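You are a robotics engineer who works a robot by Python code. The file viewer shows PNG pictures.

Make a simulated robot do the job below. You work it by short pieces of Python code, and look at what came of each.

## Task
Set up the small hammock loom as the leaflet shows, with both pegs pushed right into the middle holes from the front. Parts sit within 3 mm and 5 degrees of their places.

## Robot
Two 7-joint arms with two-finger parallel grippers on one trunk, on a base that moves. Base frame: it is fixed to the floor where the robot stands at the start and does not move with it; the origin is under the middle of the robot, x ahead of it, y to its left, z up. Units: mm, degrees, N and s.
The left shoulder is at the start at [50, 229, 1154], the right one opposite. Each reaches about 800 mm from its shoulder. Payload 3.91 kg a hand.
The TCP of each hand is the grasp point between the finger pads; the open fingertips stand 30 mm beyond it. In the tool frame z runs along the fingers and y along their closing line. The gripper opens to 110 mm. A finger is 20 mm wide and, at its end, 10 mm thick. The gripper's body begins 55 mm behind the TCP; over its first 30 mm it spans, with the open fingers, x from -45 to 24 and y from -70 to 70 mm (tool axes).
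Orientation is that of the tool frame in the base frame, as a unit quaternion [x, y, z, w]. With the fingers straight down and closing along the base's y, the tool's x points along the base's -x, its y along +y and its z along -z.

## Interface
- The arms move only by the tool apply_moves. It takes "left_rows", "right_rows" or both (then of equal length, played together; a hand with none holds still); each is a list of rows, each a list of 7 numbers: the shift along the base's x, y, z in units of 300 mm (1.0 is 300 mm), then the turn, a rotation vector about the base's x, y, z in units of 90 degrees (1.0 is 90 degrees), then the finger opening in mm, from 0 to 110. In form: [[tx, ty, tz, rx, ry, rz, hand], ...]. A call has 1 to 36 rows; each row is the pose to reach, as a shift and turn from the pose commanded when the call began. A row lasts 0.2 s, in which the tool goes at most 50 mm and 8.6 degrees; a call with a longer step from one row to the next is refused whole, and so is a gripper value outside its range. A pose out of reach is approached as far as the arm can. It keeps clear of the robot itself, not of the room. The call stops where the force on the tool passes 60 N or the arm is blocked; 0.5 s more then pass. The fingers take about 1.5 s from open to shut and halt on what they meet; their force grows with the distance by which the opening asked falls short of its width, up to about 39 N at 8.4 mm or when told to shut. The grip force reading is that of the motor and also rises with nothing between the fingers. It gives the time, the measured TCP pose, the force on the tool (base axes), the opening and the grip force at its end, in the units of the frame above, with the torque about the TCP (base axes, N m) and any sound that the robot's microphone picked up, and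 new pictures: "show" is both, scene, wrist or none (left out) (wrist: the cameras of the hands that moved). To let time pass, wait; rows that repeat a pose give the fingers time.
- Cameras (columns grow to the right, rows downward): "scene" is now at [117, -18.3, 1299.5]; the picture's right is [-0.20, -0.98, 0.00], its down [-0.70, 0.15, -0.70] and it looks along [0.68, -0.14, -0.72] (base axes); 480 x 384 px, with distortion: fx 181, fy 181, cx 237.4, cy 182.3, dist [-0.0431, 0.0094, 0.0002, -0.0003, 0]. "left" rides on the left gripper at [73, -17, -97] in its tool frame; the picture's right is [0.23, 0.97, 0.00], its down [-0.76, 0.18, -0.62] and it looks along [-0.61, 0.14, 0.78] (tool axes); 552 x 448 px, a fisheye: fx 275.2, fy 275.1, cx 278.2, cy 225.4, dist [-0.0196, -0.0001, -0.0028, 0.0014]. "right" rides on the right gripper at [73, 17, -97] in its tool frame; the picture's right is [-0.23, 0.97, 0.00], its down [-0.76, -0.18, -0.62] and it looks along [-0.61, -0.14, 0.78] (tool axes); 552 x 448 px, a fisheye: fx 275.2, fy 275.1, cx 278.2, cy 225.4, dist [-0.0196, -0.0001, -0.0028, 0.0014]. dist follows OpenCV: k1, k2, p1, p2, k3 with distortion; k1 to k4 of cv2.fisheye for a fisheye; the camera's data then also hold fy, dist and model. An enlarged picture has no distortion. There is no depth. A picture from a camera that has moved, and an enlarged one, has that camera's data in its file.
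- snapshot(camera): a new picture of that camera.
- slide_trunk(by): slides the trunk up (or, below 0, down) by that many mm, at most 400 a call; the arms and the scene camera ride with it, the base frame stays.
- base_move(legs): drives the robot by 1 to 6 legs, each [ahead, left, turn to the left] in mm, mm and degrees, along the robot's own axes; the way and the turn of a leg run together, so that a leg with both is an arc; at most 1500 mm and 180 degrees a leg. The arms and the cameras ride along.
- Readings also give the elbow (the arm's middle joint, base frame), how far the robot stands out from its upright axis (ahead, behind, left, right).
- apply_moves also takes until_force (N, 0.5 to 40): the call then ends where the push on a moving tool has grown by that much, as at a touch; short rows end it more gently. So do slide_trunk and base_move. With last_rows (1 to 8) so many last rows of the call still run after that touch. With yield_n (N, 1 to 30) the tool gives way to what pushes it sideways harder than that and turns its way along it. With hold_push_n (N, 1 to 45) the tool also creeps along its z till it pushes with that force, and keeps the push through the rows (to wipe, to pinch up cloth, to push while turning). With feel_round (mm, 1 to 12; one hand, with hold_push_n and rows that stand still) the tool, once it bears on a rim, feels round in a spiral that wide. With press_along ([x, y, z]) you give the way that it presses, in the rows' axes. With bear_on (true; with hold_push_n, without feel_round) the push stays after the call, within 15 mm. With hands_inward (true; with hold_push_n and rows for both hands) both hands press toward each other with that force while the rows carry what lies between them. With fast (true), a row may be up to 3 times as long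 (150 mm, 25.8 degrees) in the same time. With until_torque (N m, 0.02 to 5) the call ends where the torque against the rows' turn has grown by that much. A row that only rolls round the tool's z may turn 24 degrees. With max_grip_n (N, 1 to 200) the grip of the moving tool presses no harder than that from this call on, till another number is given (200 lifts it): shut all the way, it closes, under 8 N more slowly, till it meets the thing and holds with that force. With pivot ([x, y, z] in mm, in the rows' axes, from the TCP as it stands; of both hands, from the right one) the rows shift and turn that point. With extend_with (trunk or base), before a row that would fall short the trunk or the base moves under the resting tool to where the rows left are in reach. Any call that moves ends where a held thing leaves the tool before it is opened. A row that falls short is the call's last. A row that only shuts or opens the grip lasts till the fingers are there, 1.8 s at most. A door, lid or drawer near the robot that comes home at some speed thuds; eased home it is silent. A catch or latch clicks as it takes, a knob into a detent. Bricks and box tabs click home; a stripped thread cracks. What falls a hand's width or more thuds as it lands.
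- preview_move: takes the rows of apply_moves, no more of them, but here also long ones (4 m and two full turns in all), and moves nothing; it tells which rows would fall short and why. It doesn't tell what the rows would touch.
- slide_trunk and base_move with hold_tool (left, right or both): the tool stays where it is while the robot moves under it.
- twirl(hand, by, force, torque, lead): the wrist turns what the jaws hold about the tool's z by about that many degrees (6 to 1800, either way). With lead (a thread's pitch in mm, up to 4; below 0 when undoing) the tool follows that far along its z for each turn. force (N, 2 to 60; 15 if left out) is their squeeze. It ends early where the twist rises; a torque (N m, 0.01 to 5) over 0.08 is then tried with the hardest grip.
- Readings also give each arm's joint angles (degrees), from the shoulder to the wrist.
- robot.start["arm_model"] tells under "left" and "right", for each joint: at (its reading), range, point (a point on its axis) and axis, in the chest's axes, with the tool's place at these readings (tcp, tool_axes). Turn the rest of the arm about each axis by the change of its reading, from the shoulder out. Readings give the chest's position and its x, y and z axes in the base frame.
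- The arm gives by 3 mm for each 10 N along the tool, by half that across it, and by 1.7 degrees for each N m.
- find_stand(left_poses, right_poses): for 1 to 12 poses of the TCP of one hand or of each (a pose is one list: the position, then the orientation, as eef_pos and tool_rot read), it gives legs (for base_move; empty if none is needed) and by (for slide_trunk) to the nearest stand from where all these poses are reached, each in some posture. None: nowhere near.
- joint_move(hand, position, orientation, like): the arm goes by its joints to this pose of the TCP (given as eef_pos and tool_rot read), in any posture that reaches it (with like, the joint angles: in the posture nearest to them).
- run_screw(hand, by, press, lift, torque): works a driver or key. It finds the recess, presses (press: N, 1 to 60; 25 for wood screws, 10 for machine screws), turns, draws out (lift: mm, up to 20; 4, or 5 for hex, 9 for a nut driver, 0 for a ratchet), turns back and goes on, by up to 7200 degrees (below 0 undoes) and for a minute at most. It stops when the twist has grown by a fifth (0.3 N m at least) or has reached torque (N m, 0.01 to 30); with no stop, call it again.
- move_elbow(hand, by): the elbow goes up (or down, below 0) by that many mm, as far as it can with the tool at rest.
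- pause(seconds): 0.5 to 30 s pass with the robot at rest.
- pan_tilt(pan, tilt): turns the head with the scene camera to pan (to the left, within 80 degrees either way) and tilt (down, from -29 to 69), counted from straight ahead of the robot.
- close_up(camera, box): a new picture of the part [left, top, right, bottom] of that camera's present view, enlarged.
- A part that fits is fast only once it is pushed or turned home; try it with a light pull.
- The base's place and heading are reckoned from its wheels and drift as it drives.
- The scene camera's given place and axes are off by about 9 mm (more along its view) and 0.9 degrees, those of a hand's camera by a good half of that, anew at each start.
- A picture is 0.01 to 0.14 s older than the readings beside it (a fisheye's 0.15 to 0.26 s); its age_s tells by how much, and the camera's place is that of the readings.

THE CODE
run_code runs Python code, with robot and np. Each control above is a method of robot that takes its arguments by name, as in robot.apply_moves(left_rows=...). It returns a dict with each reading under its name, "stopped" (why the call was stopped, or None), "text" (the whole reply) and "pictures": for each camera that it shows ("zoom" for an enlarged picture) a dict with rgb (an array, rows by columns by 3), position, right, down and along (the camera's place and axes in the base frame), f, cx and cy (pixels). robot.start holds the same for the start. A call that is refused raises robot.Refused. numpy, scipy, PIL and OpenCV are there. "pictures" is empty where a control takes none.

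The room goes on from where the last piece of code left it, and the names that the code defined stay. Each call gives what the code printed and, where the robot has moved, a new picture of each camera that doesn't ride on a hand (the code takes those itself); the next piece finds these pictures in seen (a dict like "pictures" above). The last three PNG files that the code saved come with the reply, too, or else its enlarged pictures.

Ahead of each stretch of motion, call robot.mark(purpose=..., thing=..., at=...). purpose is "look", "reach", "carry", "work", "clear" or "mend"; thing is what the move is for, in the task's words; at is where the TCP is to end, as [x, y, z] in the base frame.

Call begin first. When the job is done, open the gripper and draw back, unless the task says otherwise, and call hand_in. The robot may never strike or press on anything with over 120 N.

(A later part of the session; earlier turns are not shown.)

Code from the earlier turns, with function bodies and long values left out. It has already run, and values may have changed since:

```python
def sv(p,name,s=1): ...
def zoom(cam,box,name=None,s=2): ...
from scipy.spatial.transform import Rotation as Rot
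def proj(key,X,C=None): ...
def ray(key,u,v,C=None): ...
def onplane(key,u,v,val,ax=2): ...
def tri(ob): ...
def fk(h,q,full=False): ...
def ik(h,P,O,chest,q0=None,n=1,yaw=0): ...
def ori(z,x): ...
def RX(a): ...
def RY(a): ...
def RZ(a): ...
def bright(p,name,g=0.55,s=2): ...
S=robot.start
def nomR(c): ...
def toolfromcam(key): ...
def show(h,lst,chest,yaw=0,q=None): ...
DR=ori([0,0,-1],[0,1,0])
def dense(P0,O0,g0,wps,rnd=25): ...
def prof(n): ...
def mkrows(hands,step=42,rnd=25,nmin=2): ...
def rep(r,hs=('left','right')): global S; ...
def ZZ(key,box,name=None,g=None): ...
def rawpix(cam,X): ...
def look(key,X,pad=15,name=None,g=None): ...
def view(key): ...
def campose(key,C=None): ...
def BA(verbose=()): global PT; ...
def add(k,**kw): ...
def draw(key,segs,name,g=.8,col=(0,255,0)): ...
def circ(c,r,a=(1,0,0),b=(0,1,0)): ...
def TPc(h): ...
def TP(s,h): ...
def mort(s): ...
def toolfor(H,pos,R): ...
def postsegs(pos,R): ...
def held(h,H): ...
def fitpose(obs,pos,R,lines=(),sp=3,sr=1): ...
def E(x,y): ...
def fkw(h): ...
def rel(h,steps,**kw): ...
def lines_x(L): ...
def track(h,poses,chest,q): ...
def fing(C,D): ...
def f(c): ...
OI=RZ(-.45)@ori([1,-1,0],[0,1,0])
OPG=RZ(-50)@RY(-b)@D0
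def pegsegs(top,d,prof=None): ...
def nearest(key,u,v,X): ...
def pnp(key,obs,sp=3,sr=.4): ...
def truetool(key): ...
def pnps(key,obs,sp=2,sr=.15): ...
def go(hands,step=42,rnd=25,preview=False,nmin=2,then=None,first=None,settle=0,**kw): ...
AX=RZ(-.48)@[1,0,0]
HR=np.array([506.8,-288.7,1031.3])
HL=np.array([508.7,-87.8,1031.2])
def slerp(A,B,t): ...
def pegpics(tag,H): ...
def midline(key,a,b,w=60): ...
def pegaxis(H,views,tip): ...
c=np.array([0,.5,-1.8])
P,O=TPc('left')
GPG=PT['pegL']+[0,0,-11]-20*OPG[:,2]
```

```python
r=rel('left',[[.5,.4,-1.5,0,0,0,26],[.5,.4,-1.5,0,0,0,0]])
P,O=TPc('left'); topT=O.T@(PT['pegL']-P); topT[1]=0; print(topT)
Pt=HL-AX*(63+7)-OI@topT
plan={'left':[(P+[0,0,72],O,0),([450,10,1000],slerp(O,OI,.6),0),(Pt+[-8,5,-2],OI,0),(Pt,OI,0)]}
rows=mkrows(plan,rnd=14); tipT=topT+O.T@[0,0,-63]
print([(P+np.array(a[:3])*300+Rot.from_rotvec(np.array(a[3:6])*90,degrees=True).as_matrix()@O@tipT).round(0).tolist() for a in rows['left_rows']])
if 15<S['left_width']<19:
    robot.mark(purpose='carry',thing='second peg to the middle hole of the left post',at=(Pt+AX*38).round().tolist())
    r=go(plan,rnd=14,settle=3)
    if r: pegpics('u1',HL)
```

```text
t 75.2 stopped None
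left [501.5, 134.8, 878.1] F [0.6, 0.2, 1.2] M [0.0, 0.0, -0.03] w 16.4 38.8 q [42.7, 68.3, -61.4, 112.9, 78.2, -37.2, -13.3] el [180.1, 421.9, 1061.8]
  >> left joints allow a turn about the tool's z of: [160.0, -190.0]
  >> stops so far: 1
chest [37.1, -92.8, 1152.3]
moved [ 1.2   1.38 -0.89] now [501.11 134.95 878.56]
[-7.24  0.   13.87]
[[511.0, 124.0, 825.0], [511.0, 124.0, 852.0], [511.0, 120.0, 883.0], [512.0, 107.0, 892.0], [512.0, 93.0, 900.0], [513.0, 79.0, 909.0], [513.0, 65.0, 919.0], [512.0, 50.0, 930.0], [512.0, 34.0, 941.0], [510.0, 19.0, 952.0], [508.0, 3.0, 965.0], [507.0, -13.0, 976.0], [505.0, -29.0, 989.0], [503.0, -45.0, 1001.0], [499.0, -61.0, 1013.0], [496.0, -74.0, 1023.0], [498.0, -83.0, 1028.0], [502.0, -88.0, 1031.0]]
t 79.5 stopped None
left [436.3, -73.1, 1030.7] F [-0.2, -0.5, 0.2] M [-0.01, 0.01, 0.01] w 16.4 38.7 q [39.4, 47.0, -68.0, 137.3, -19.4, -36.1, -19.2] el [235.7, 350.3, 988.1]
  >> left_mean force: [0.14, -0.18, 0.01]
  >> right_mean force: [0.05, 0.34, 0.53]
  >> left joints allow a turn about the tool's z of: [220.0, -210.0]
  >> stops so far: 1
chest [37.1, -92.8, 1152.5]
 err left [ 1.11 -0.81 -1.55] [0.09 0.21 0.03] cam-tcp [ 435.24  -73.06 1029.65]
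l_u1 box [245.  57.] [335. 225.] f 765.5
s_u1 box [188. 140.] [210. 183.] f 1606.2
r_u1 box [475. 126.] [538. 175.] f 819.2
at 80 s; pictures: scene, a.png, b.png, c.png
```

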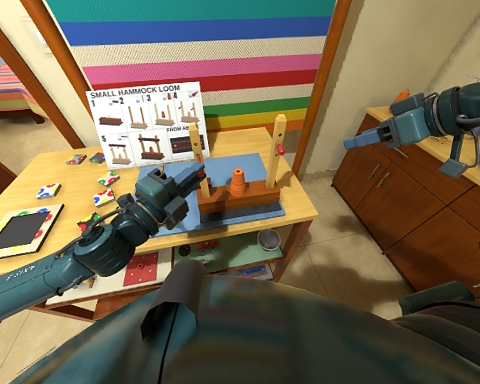

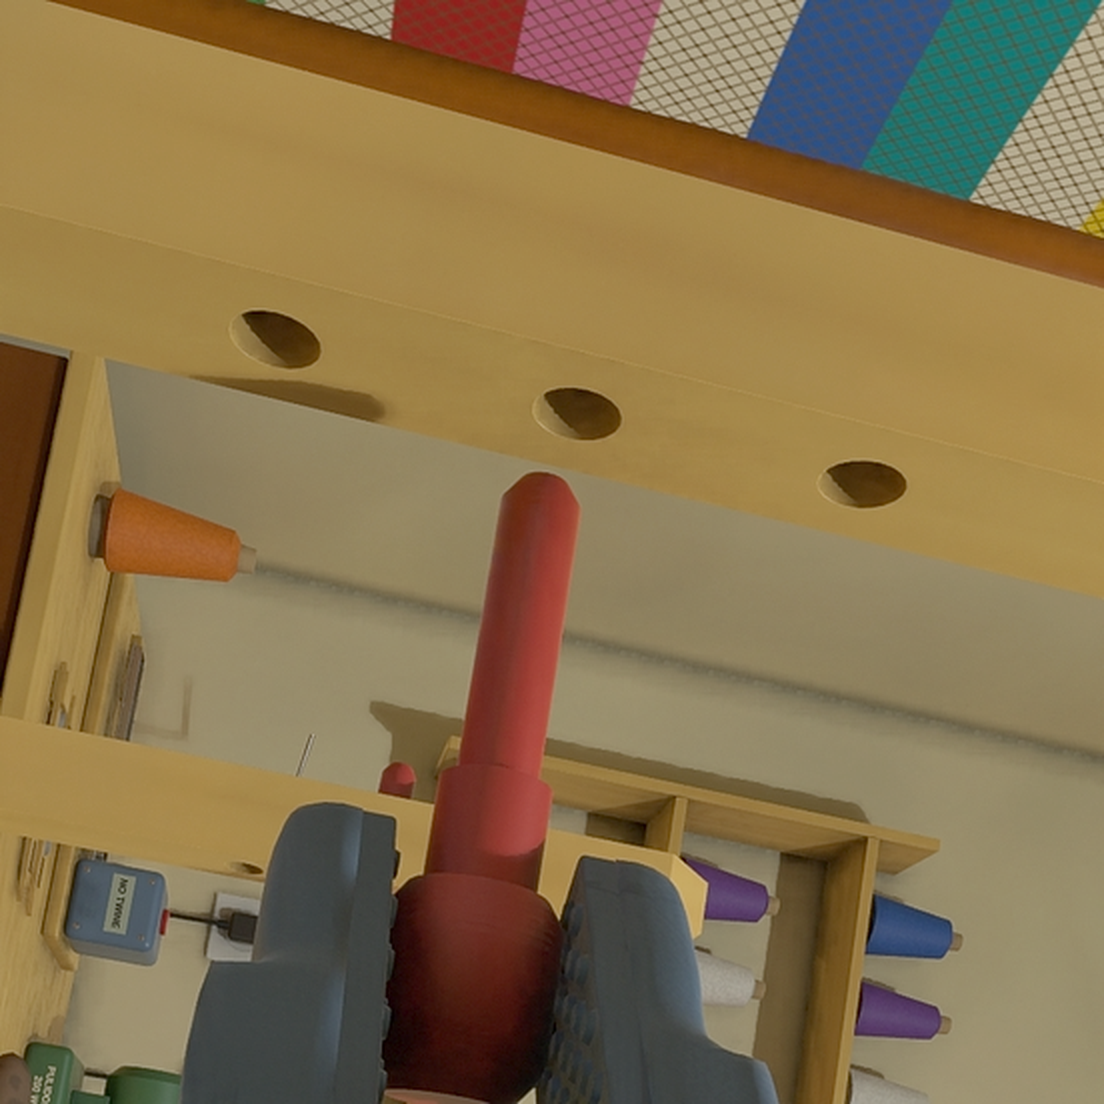

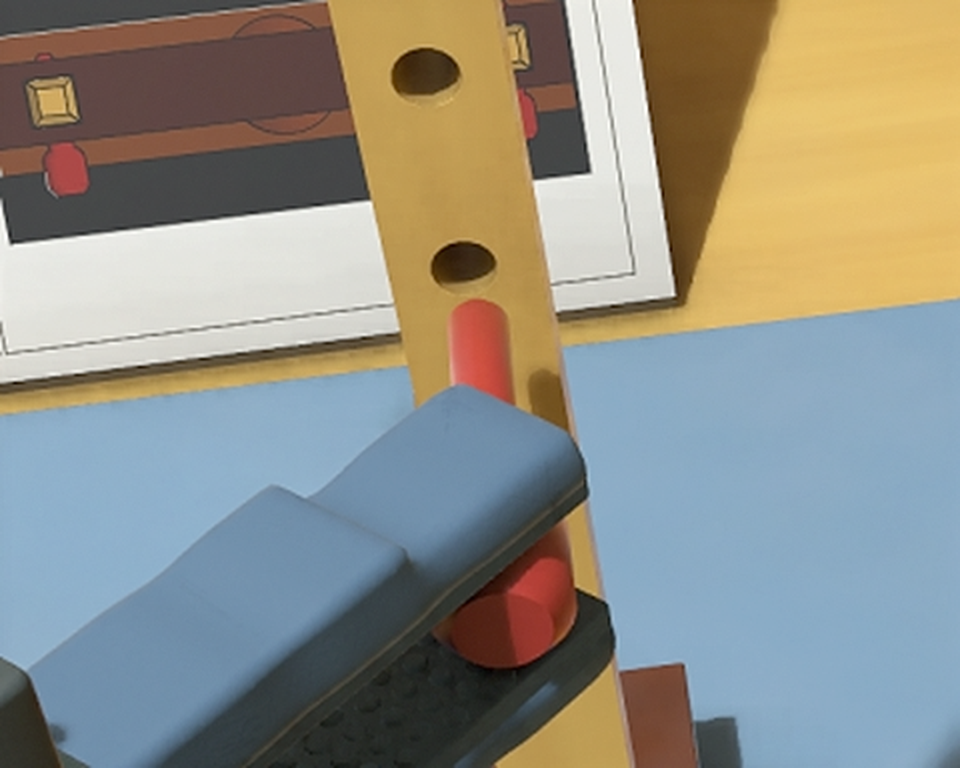

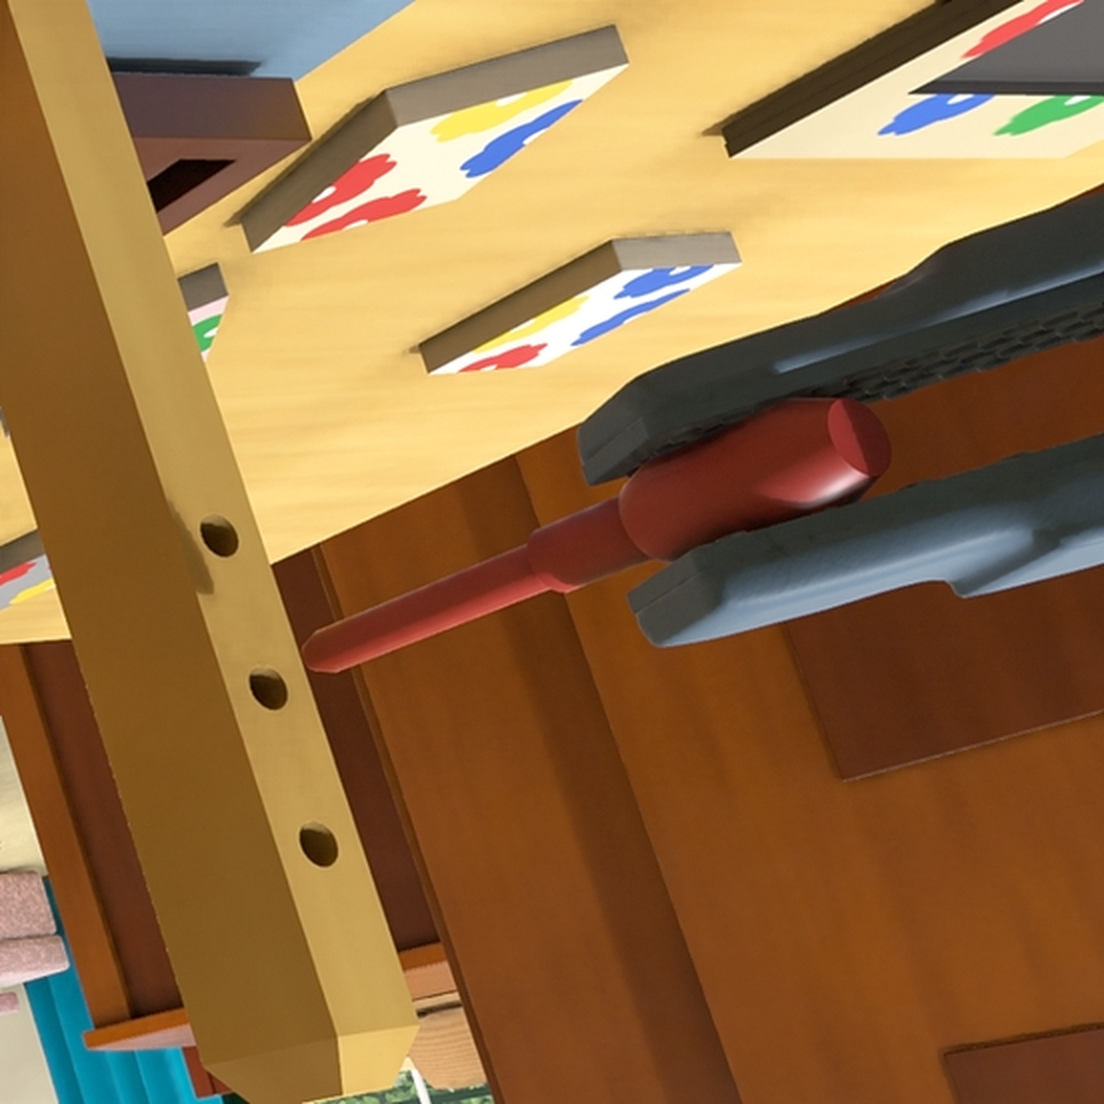

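```python
_mid=midline
def midline(k,a,b,w=60):
    if k=='s_u1': return _mid(k,(479,328),(482,378))[0],np.array([503,631.])
    if k=='r_u1': return np.array(a,float),np.array(b,float)
    return _mid(k,a,b,w)
T,d=pegaxis(HL,{'l_u1':((577,414),(538,520),(503,746)),'s_u1':((463,268),(479,330),(503,631)),'r_u1':((268,688),(328,651),(536,568))},(544,478))
```

```text
l_u1 w [78.5 81.2 85. ] sd 0.26
s_u1 w [56.  57.  56.5] sd 0.35
res [ 0.05 -0.    0.05]
res [ 0.02 -0.    0.02]
tip-hole [-6.63 -1.11 -1.91] yaw,pitch [-0.11 -0.26]
at 80 s; pictures: none, as the robot has not moved
```

```python
P,O=TPc('left')
robot.mark(purpose='work',thing='second peg into the middle hole of the left post',at=(P+AX*41+[0,1,2]).round().tolist())
r=rel('left',[list(np.array([0,1.2,1.7-.5*s/45])+AX*s) for s in (0.5,2,4,7,11,15,19,23,27,31,35,38,40,42,43.5,44.5,45,45,45)],until_force=4.2)
pegpics('u2',HL+[20,0,0])
```

```text
t 81.8 stopped stopped in row 9 (left hand): the force on the tool changed by as much as was asked; the commanded pose now lies on the row's line, as far along as the tool got
left [451.4, -73.3, 1031.8] F [-0.1, 0.2, 0.9] M [-0.01, -0.08, 0.02] w 16.4 39.2 q [41.2, 46.4, -67.5, 134.6, -17.6, -34.2, -19.2] el [238.9, 348.3, 986.2]
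  >> left joints allow a turn about the tool's z of: [220.0, -210.0]
  >> stops so far: 1
  >> stopped in row 9 (left hand): the force on the tool changed by as much as was asked; the commanded pose now lies on the row's line, as far along as the tool got
chest [37.0, -92.8, 1152.5]
moved [15.39  1.43  2.05] now [ 450.63  -71.62 1031.7 ]
l_u2 box [243.  52.] [331. 217.] f 767.5
s_u2 box [187. 135.] [209. 177.] f 1643.6
r_u2 box [466. 132.] [528. 179.] f 934.5
at 82 s; pictures: scene, a.png, b.png, c.png
```

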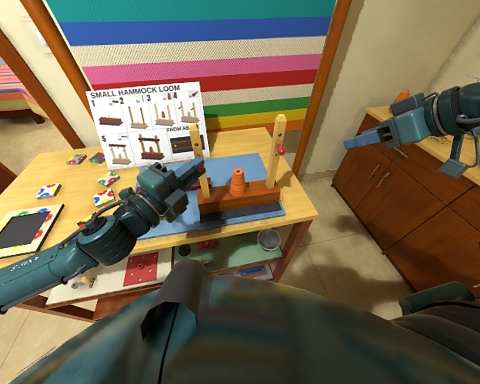

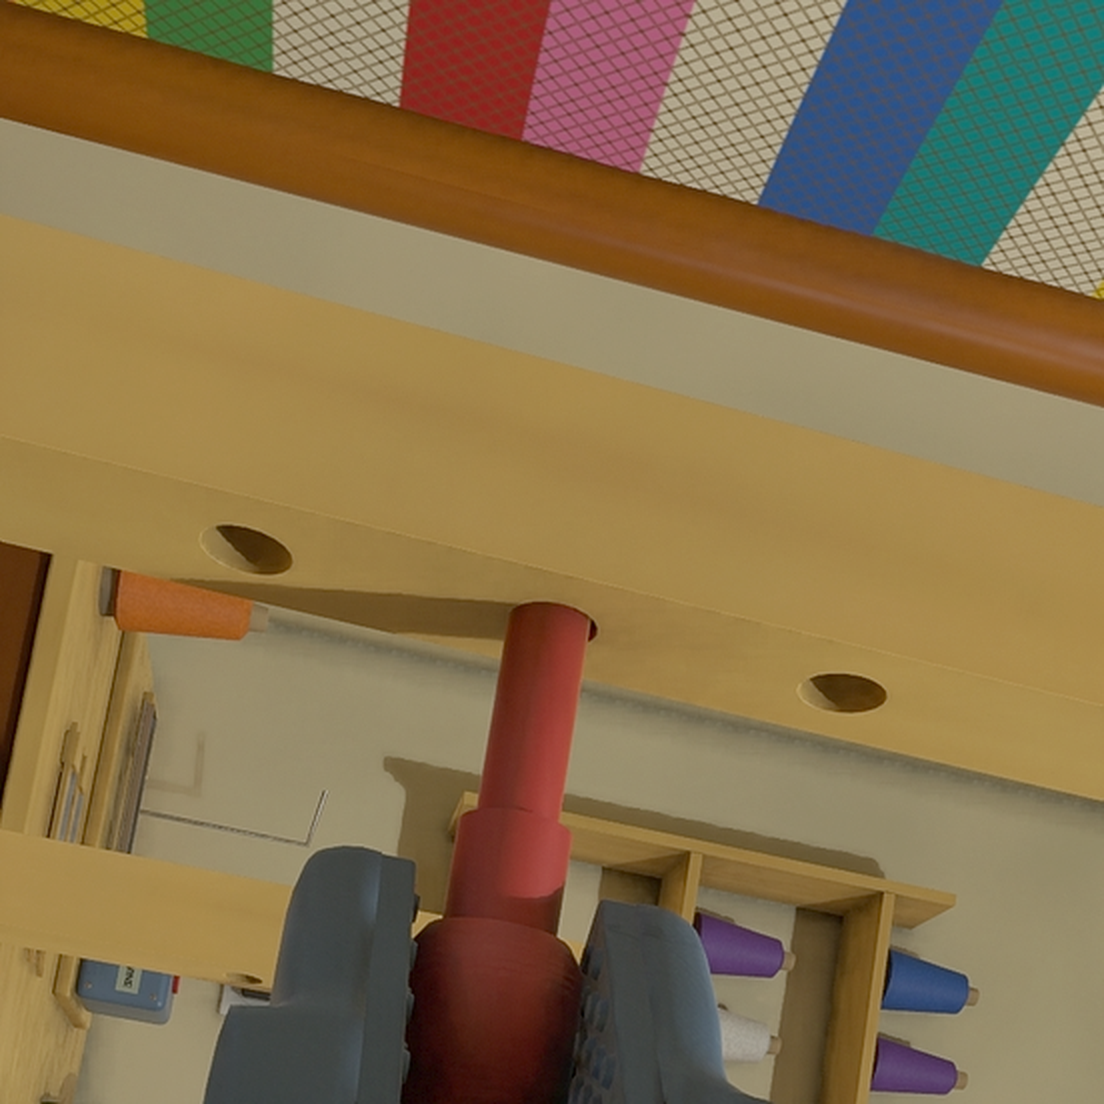

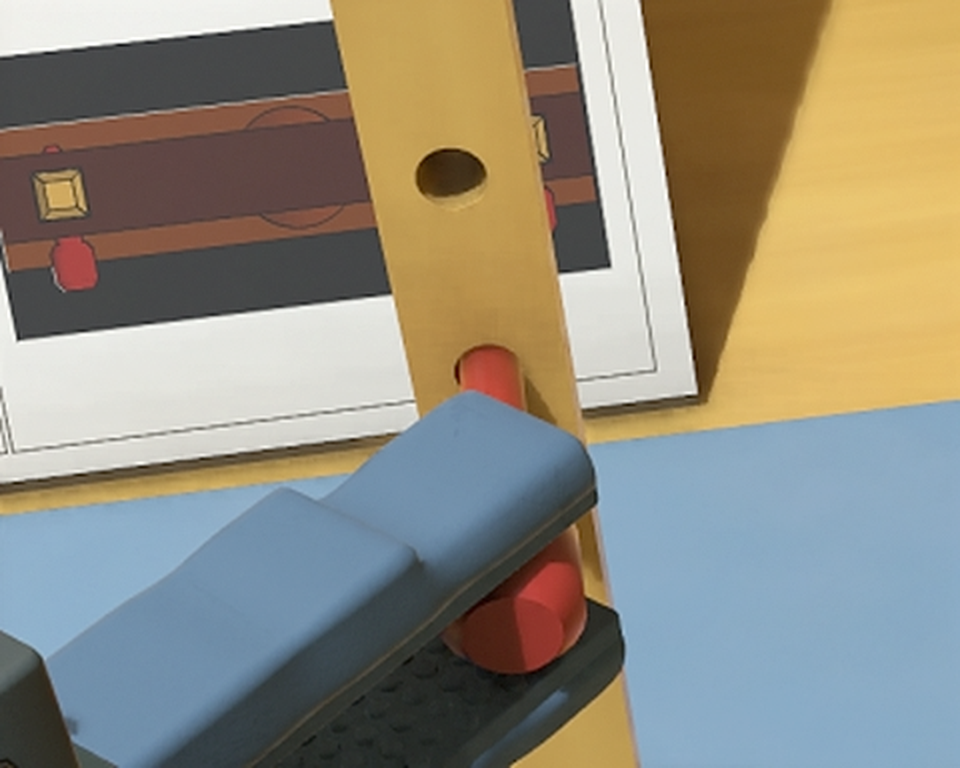

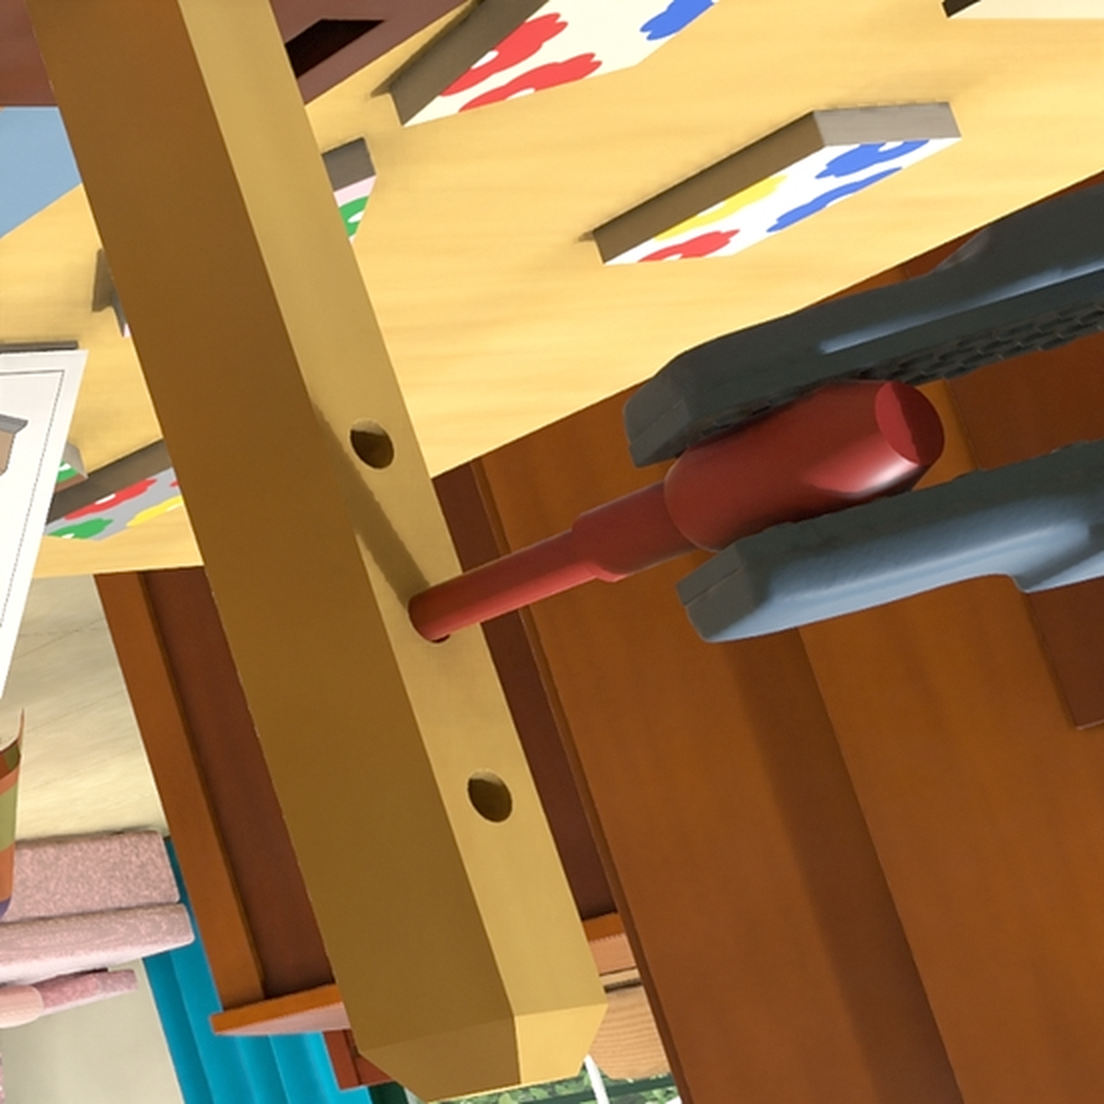

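```python
r=rel('left',[list(np.array([0,.3,.8])+AX*s) for s in (0.5,2,5,9,13,17,20,23,25,27,28.5,29.5,29.5,29.5)],until_force=4.2)
pegpics('u3',HL+[20,0,0])
```

```text
t 85.2 stopped stopped in row 13 (left hand): the force on the tool changed by as much as was asked; the commanded pose now lies on the row's line, as far along as the tool got
left [479.7, -73.1, 1032.3] F [-2.7, 0.8, 0.9] M [-0.03, -0.05, -0.01] w 16.4 39.6 q [44.0, 45.4, -66.9, 129.2, -14.9, -30.1, -19.0] el [252.9, 347.2, 991.7]
  >> left joints allow a turn about the tool's z of: [220.0, -210.0]
  >> stops so far: 1
  >> stopped in row 13 (left hand): the force on the tool changed by as much as was asked; the commanded pose now lies on the row's line, as far along as the tool got
chest [36.8, -92.8, 1152.5]
moved [30.39 -0.87  1.37] now [ 480.9   -72.49 1033.08]
l_u3 box [231.  90.] [325. 271.] f 772.2
s_u3 box [187. 135.] [209. 177.] f 1643.6
r_u3 box [466. 132.] [528. 179.] f 934.5
at 85 s; pictures: scene, a.png, b.png, c.png
```

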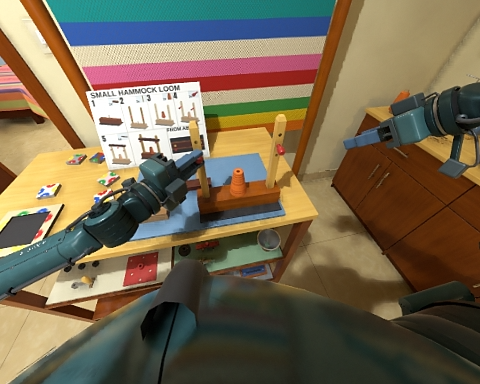

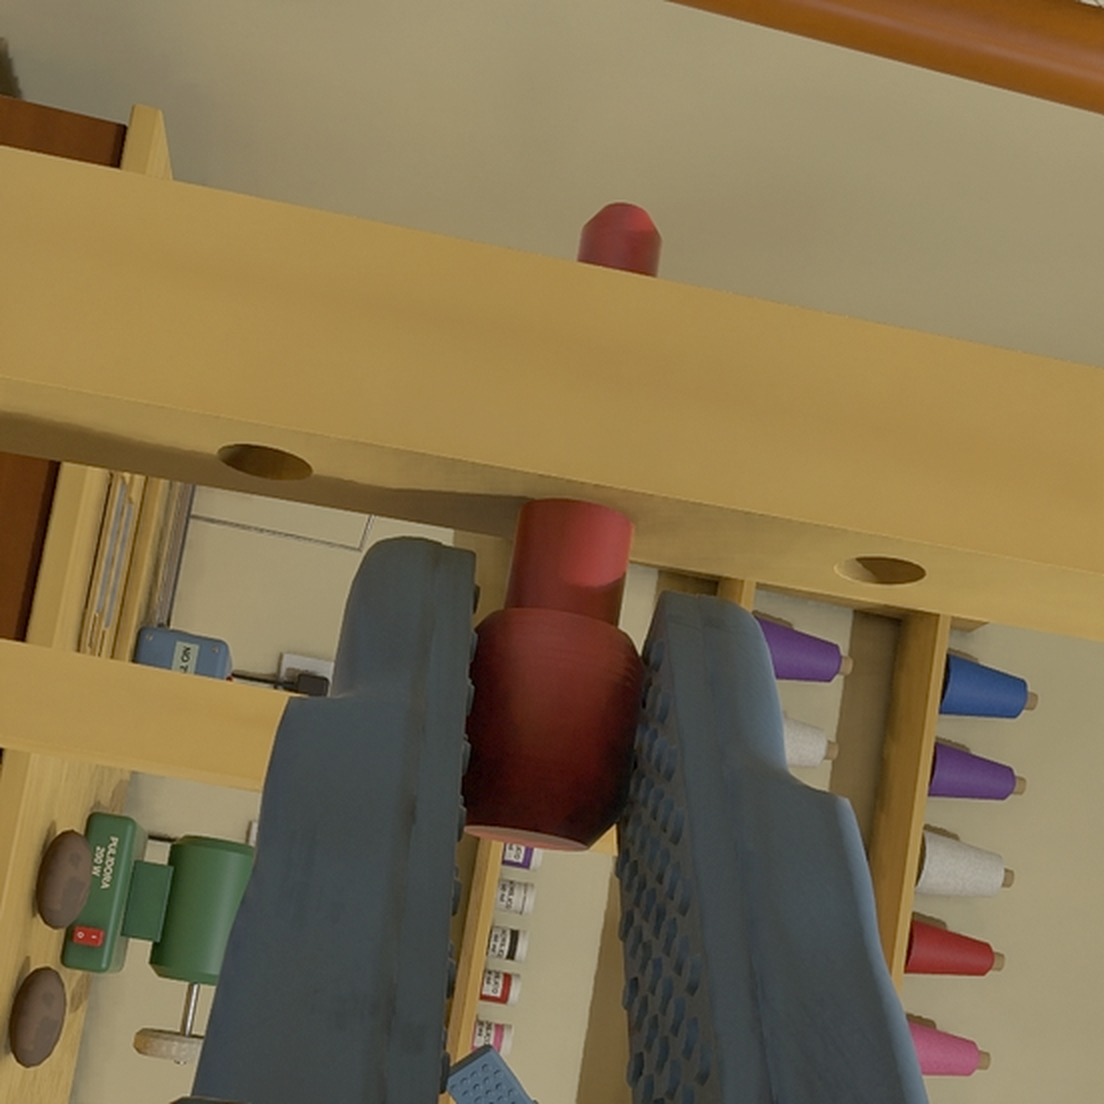

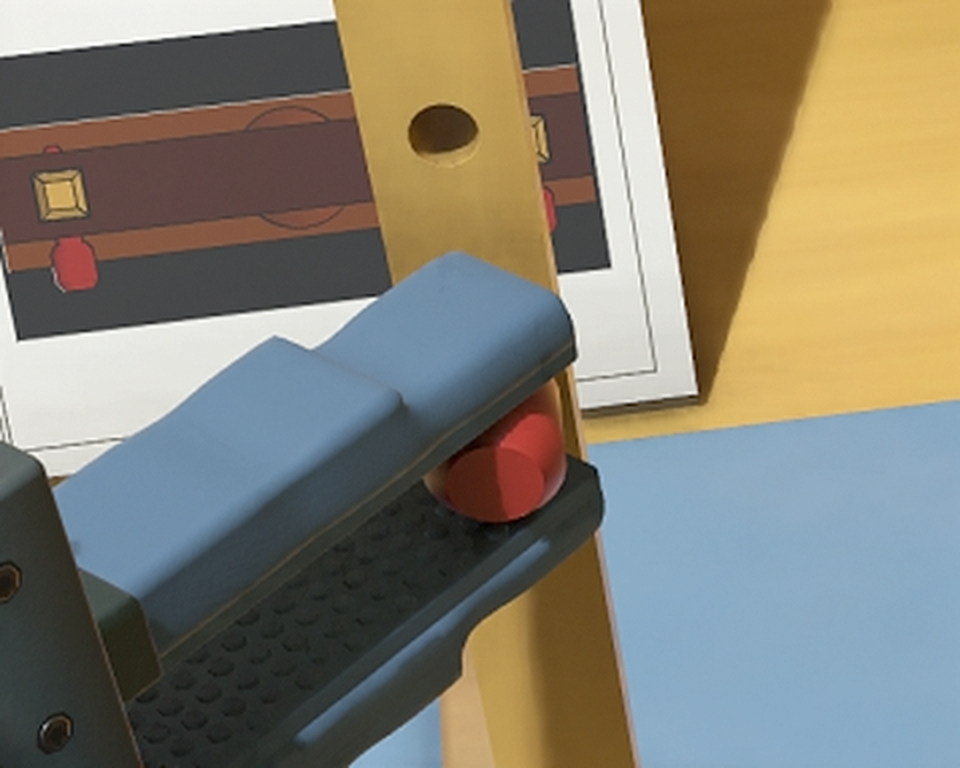

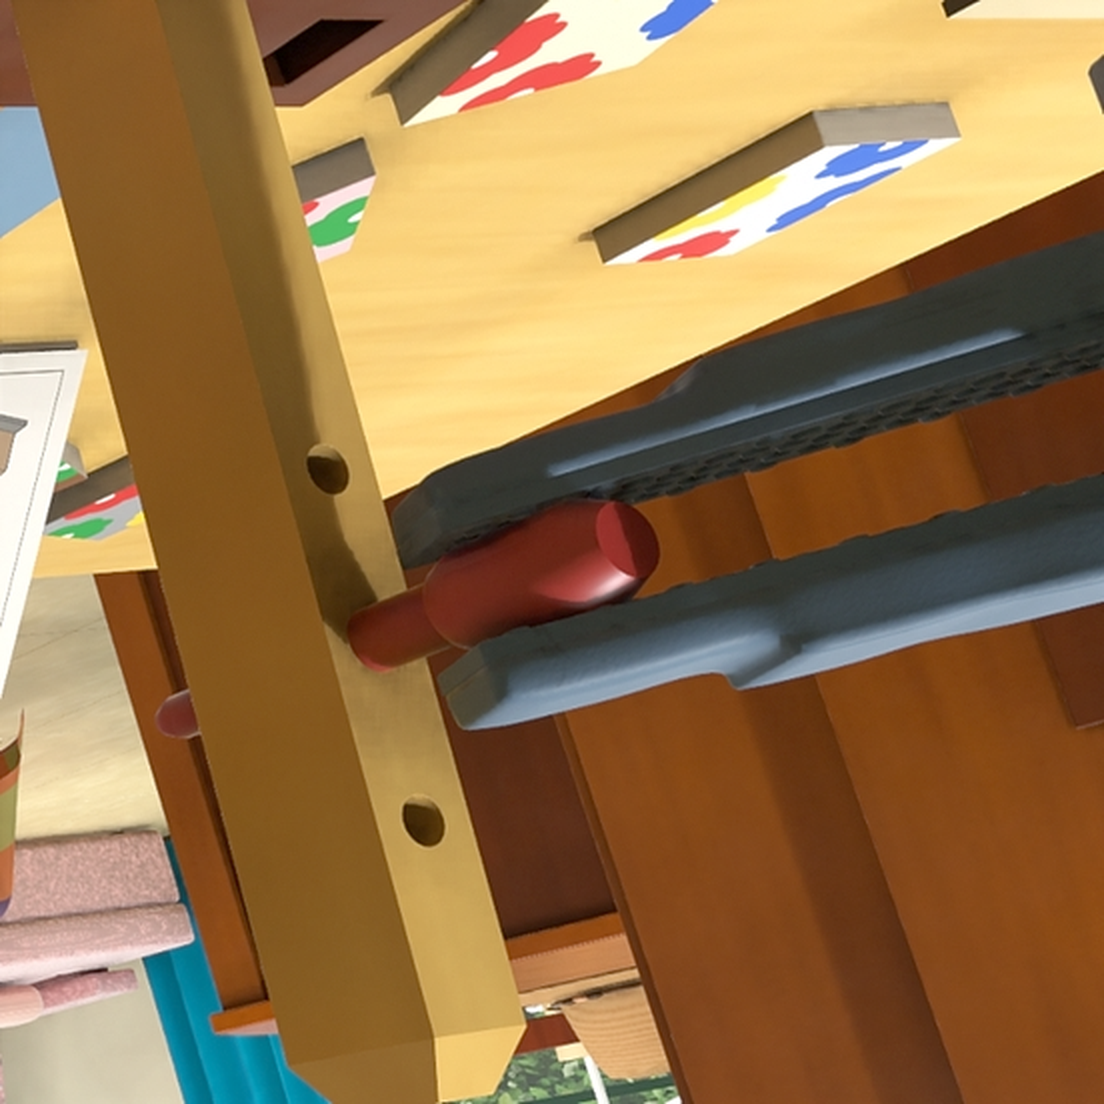

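```python
P,O=TPc('left')
robot.mark(purpose='clear',thing='second peg',at=(P+[-35,60,0]).round().tolist())
r=rel('left',[[-3,0,0],[-5,0,0],[-5,0,0,0,0,0,36],[-12,8,0,0,0,0,44],[-25,30,0,0,0,0,52],[-33,58,0,0,0,0,60]])
BC=np.mean([PT[k] for k in PT if k[:3] in ('HL_','HR_')],0); v=np.mean([PT[k] for k in PT if k[:3]=='HL_'],0)-np.mean([PT[k] for k in PT if k[:3]=='HR_'],0); byaw=-np.degrees(v[0]/v[1]); print(BC,v,byaw)
OB_=RZ(byaw)@DR; GB=BC+[0,0,8]
robot.mark(purpose='reach',thing='top bar',at=GB.round().tolist())
r=go({'left':[([520,45,995],slerp(OI,OB_,.5),60),(GB+[-8,2,85],OB_,60),(GB,OB_,60)]},rnd=20,settle=1)
ZZ('l_v1',[130,0,430,300],'a.png',.6)
look('s_v1',[HL+[-35,20,-20],HR+[-35,-20,-20],HL+[30,20,85],HR+[30,-20,85]],4,'b.png',.9)
look('r_v1',[HL+[-35,20,-20],HR+[-35,-20,-20],HL+[30,20,85],HR+[30,-20,85]],4,'c.png',.8)
```

```text
t 87.6 stopped None
left [446.7, -12.6, 1034.2] F [-0.5, -0.1, 0.2] M [0.01, 0.01, 0.03] w 59.6 0.1 q [34.0, 59.8, -59.1, 137.6, -20.0, -23.6, -12.6] el [191.2, 395.3, 1016.3]
  >> left joints allow a turn about the tool's z of: [220.0, -280.0]
  >> stops so far: 1
chest [37.2, -92.9, 1152.5]
moved [-34.4   61.43  -0.66] now [ 446.5   -11.06 1032.42]
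[611.57  21.25 838.77] [  1.43 200.28  -0.06] -0.4092175475864997
t 91.7 stopped None
left [614.7, 19.0, 846.1] F [-0.2, -0.3, -0.4] M [-0.02, -0.02, -0.02] w 59.6 0.0 q [75.7, 15.7, -86.3, 57.6, 78.4, -82.5, -48.4] el [380.2, 202.0, 1077.9]
  >> left joints allow a turn about the tool's z of: [120.0, -220.0]
  >> stops so far: 1
chest [37.2, -92.8, 1152.7]
 err left [ 2.19 -1.57 -1.36] [0.05 0.06 0.07] cam-tcp [613.76  19.69 845.42]
s_v1 box [178. 103.] [293. 176.] f 745.8
r_v1 box [382. 115.] [518. 246.] f 579.0
at 92 s; pictures: scene, a.png, b.png, c.png
```

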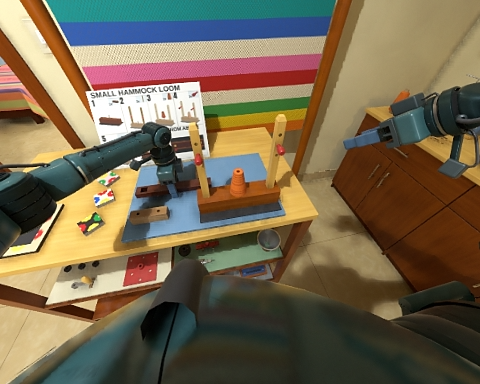

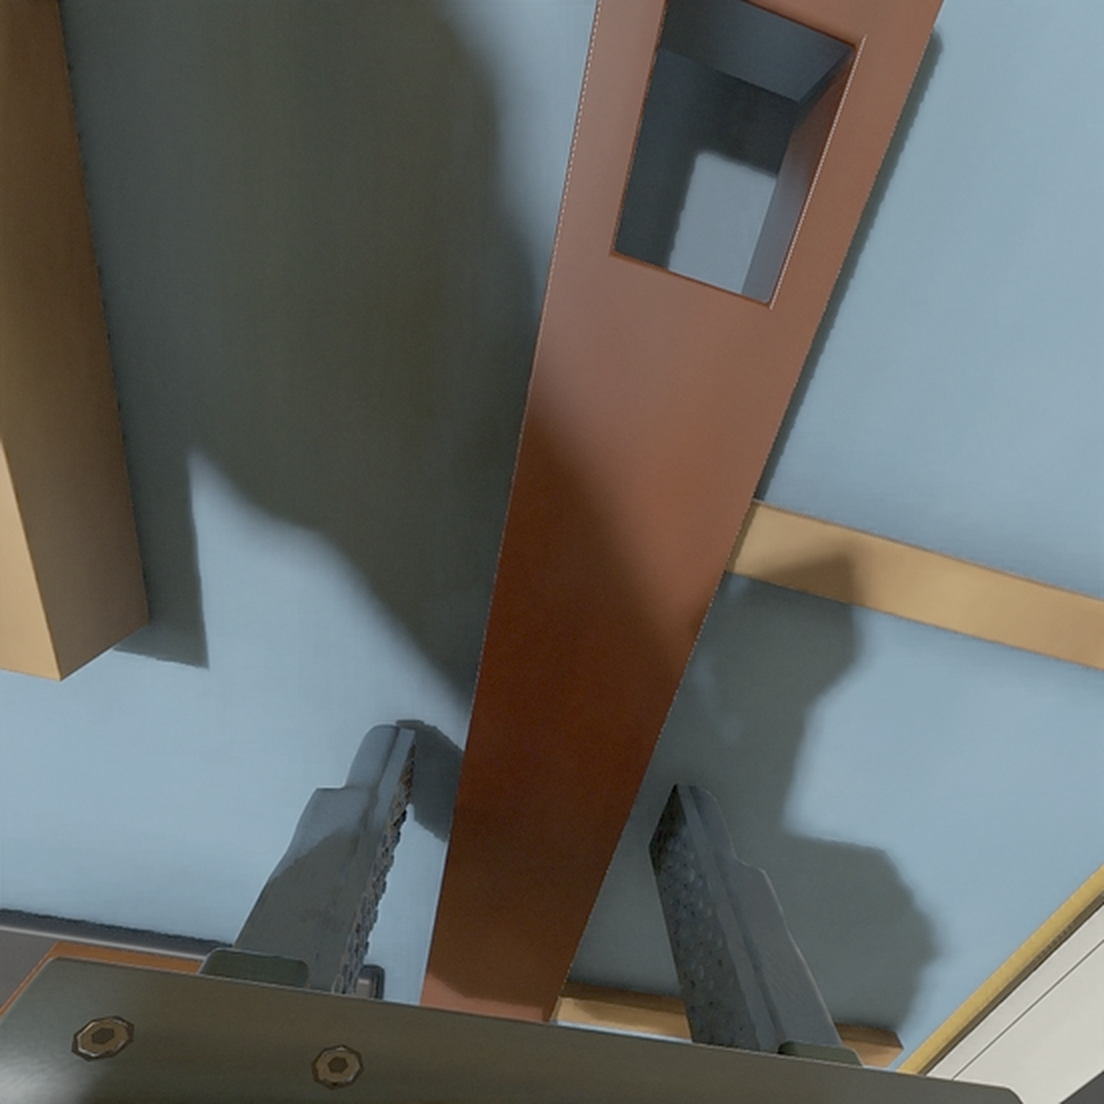

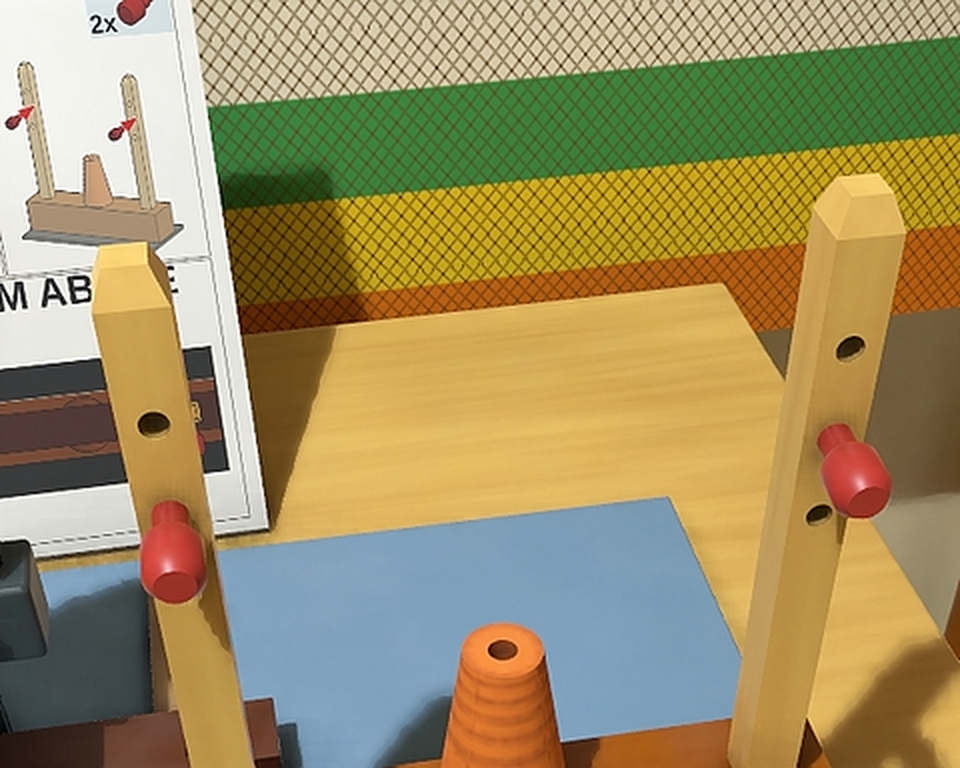

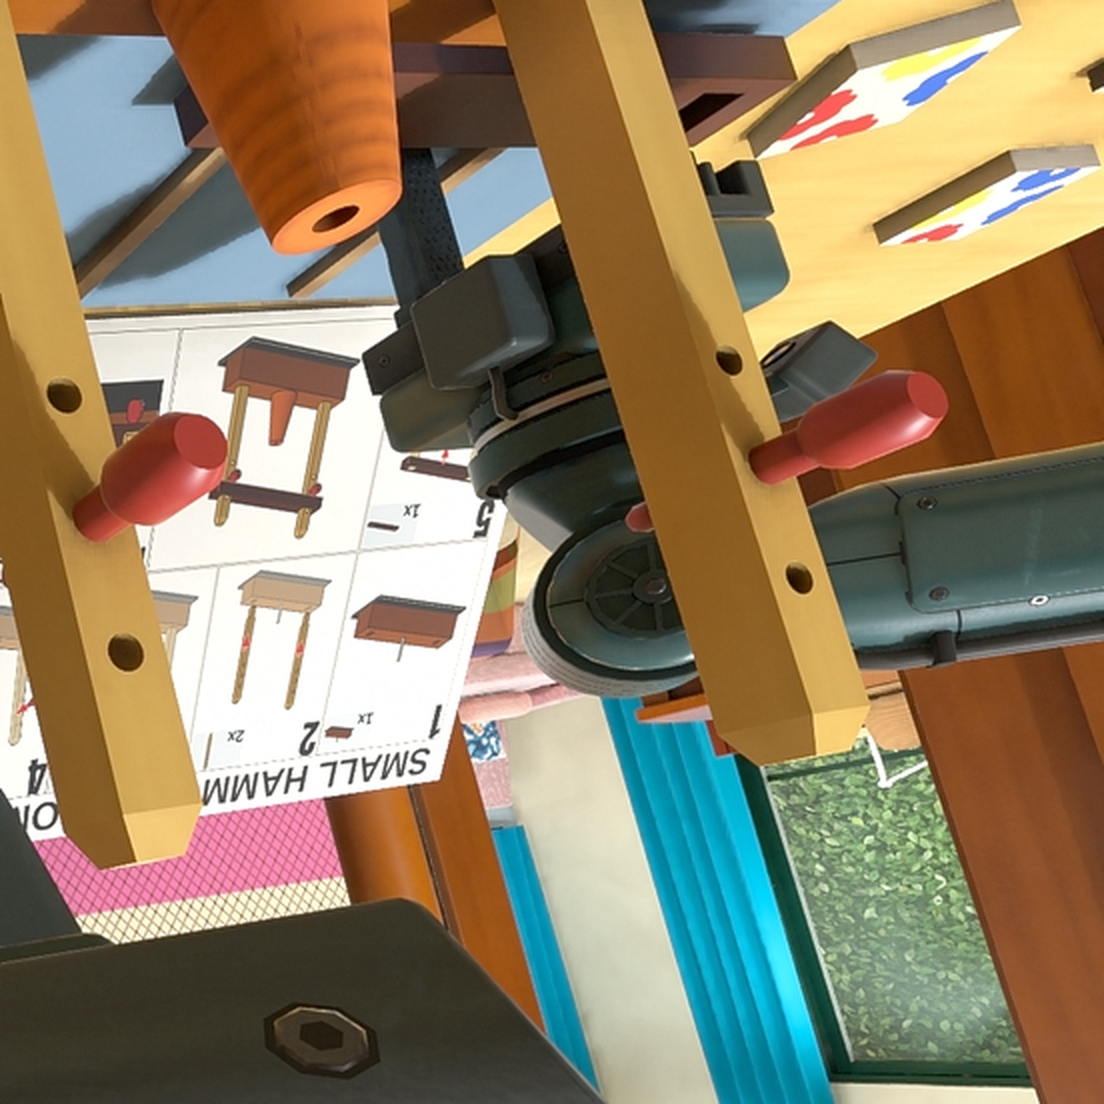

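```python
r=rel('left',[[0,0,0,0,0,0,0]])
P,O=TPc('left'); hb=O.T@(BC-P); hb[1]=0; HB=(hb,DR.T); print(hb)
ctr=(mort('L')+mort('R'))/2; Pt,Ot=toolfor(HB,ctr+[0,0,237+20+9],RZ(-.48)); print(Pt)
plan={'left':[(P+[0,0,100],O,0),([595,-25,1150],Ot,0),(Pt+[8,18,20],Ot,0),(Pt,Ot,0)]}
print((P+np.array(mkrows(plan)['left_rows'])[:,:3]*300).round(0).tolist())
if 32<S['left_width']<38:
    robot.mark(purpose='carry',thing='top bar onto the posts',at=(Pt-[0,0,80]).round().tolist())
    r=go(plan,settle=3)
    if r:
        bb=[mort('L')+[-25,35,215],mort('R')+[-25,-35,215],mort('L')+[25,35,275],mort('R')+[25,-35,275]]
        look('s_w1',bb,3,'a.png',.7); look('r_w1',bb,3,'b.png',.7); ZZ('l_w1',[200,0,420,120],'c.png',.7)
```

```text
t 92.5 stopped None
left [614.6, 19.0, 846.3] F [0.3, 0.8, -0.1] M [0.05, 0.0, -0.01] w 35.1 39.2 q [75.7, 15.8, -86.3, 57.7, 78.4, -82.5, -48.4] el [380.2, 202.0, 1077.9]
  >> left_mean force: [0.01, 0.04, -0.18]
  >> right_mean force: [-0.16, 0.15, -0.29]
  >> left joints allow a turn about the tool's z of: [120.0, -220.0]
  >> stops so far: 1
chest [37.1, -92.8, 1152.7]
moved [-0.13  0.07  0.14] now [613.63  19.76 845.55]
[1.48 0.   6.78]
[ 517.01 -189.4  1143.51]
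[[614.0, 20.0, 859.0], [614.0, 20.0, 886.0], [613.0, 19.0, 926.0], [612.0, 15.0, 965.0], [608.0, 7.0, 1004.0], [605.0, -2.0, 1043.0], [601.0, -10.0, 1082.0], [597.0, -20.0, 1120.0], [589.0, -38.0, 1146.0], [573.0, -71.0, 1154.0], [556.0, -107.0, 1158.0], [539.0, -142.0, 1160.0], [527.0, -167.0, 1156.0], [520.0, -182.0, 1149.0], [517.0, -189.0, 1144.0]]
t 96.2 stopped None
left [518.3, -190.9, 1146.6] F [0.4, -0.2, -1.0] M [-0.02, -0.03, -0.04] w 35.1 39.2 q [108.3, -11.5, -80.2, 48.8, 99.9, -106.1, -27.4] el [368.8, 53.6, 1249.1]
  >> left_mean force: [0.1, -0.26, -0.75]
  >> right_mean force: [-0.22, -0.14, 0.06]
  >> left joints allow a turn about the tool's z of: [140.0, -200.0]
  >> stops so far: 1
chest [37.1, -92.9, 1152.6]
 err left [ 0.39 -0.21  2.95] [ 0.04 -0.01  0.23] cam-tcp [ 517.4  -189.61 1146.46]
s_w1 box [168.  90.] [301. 144.] f 642.7
r_w1 box [374. 186.] [526. 276.] f 570.8
at 96 s; pictures: scene, a.png, b.png, c.png
```

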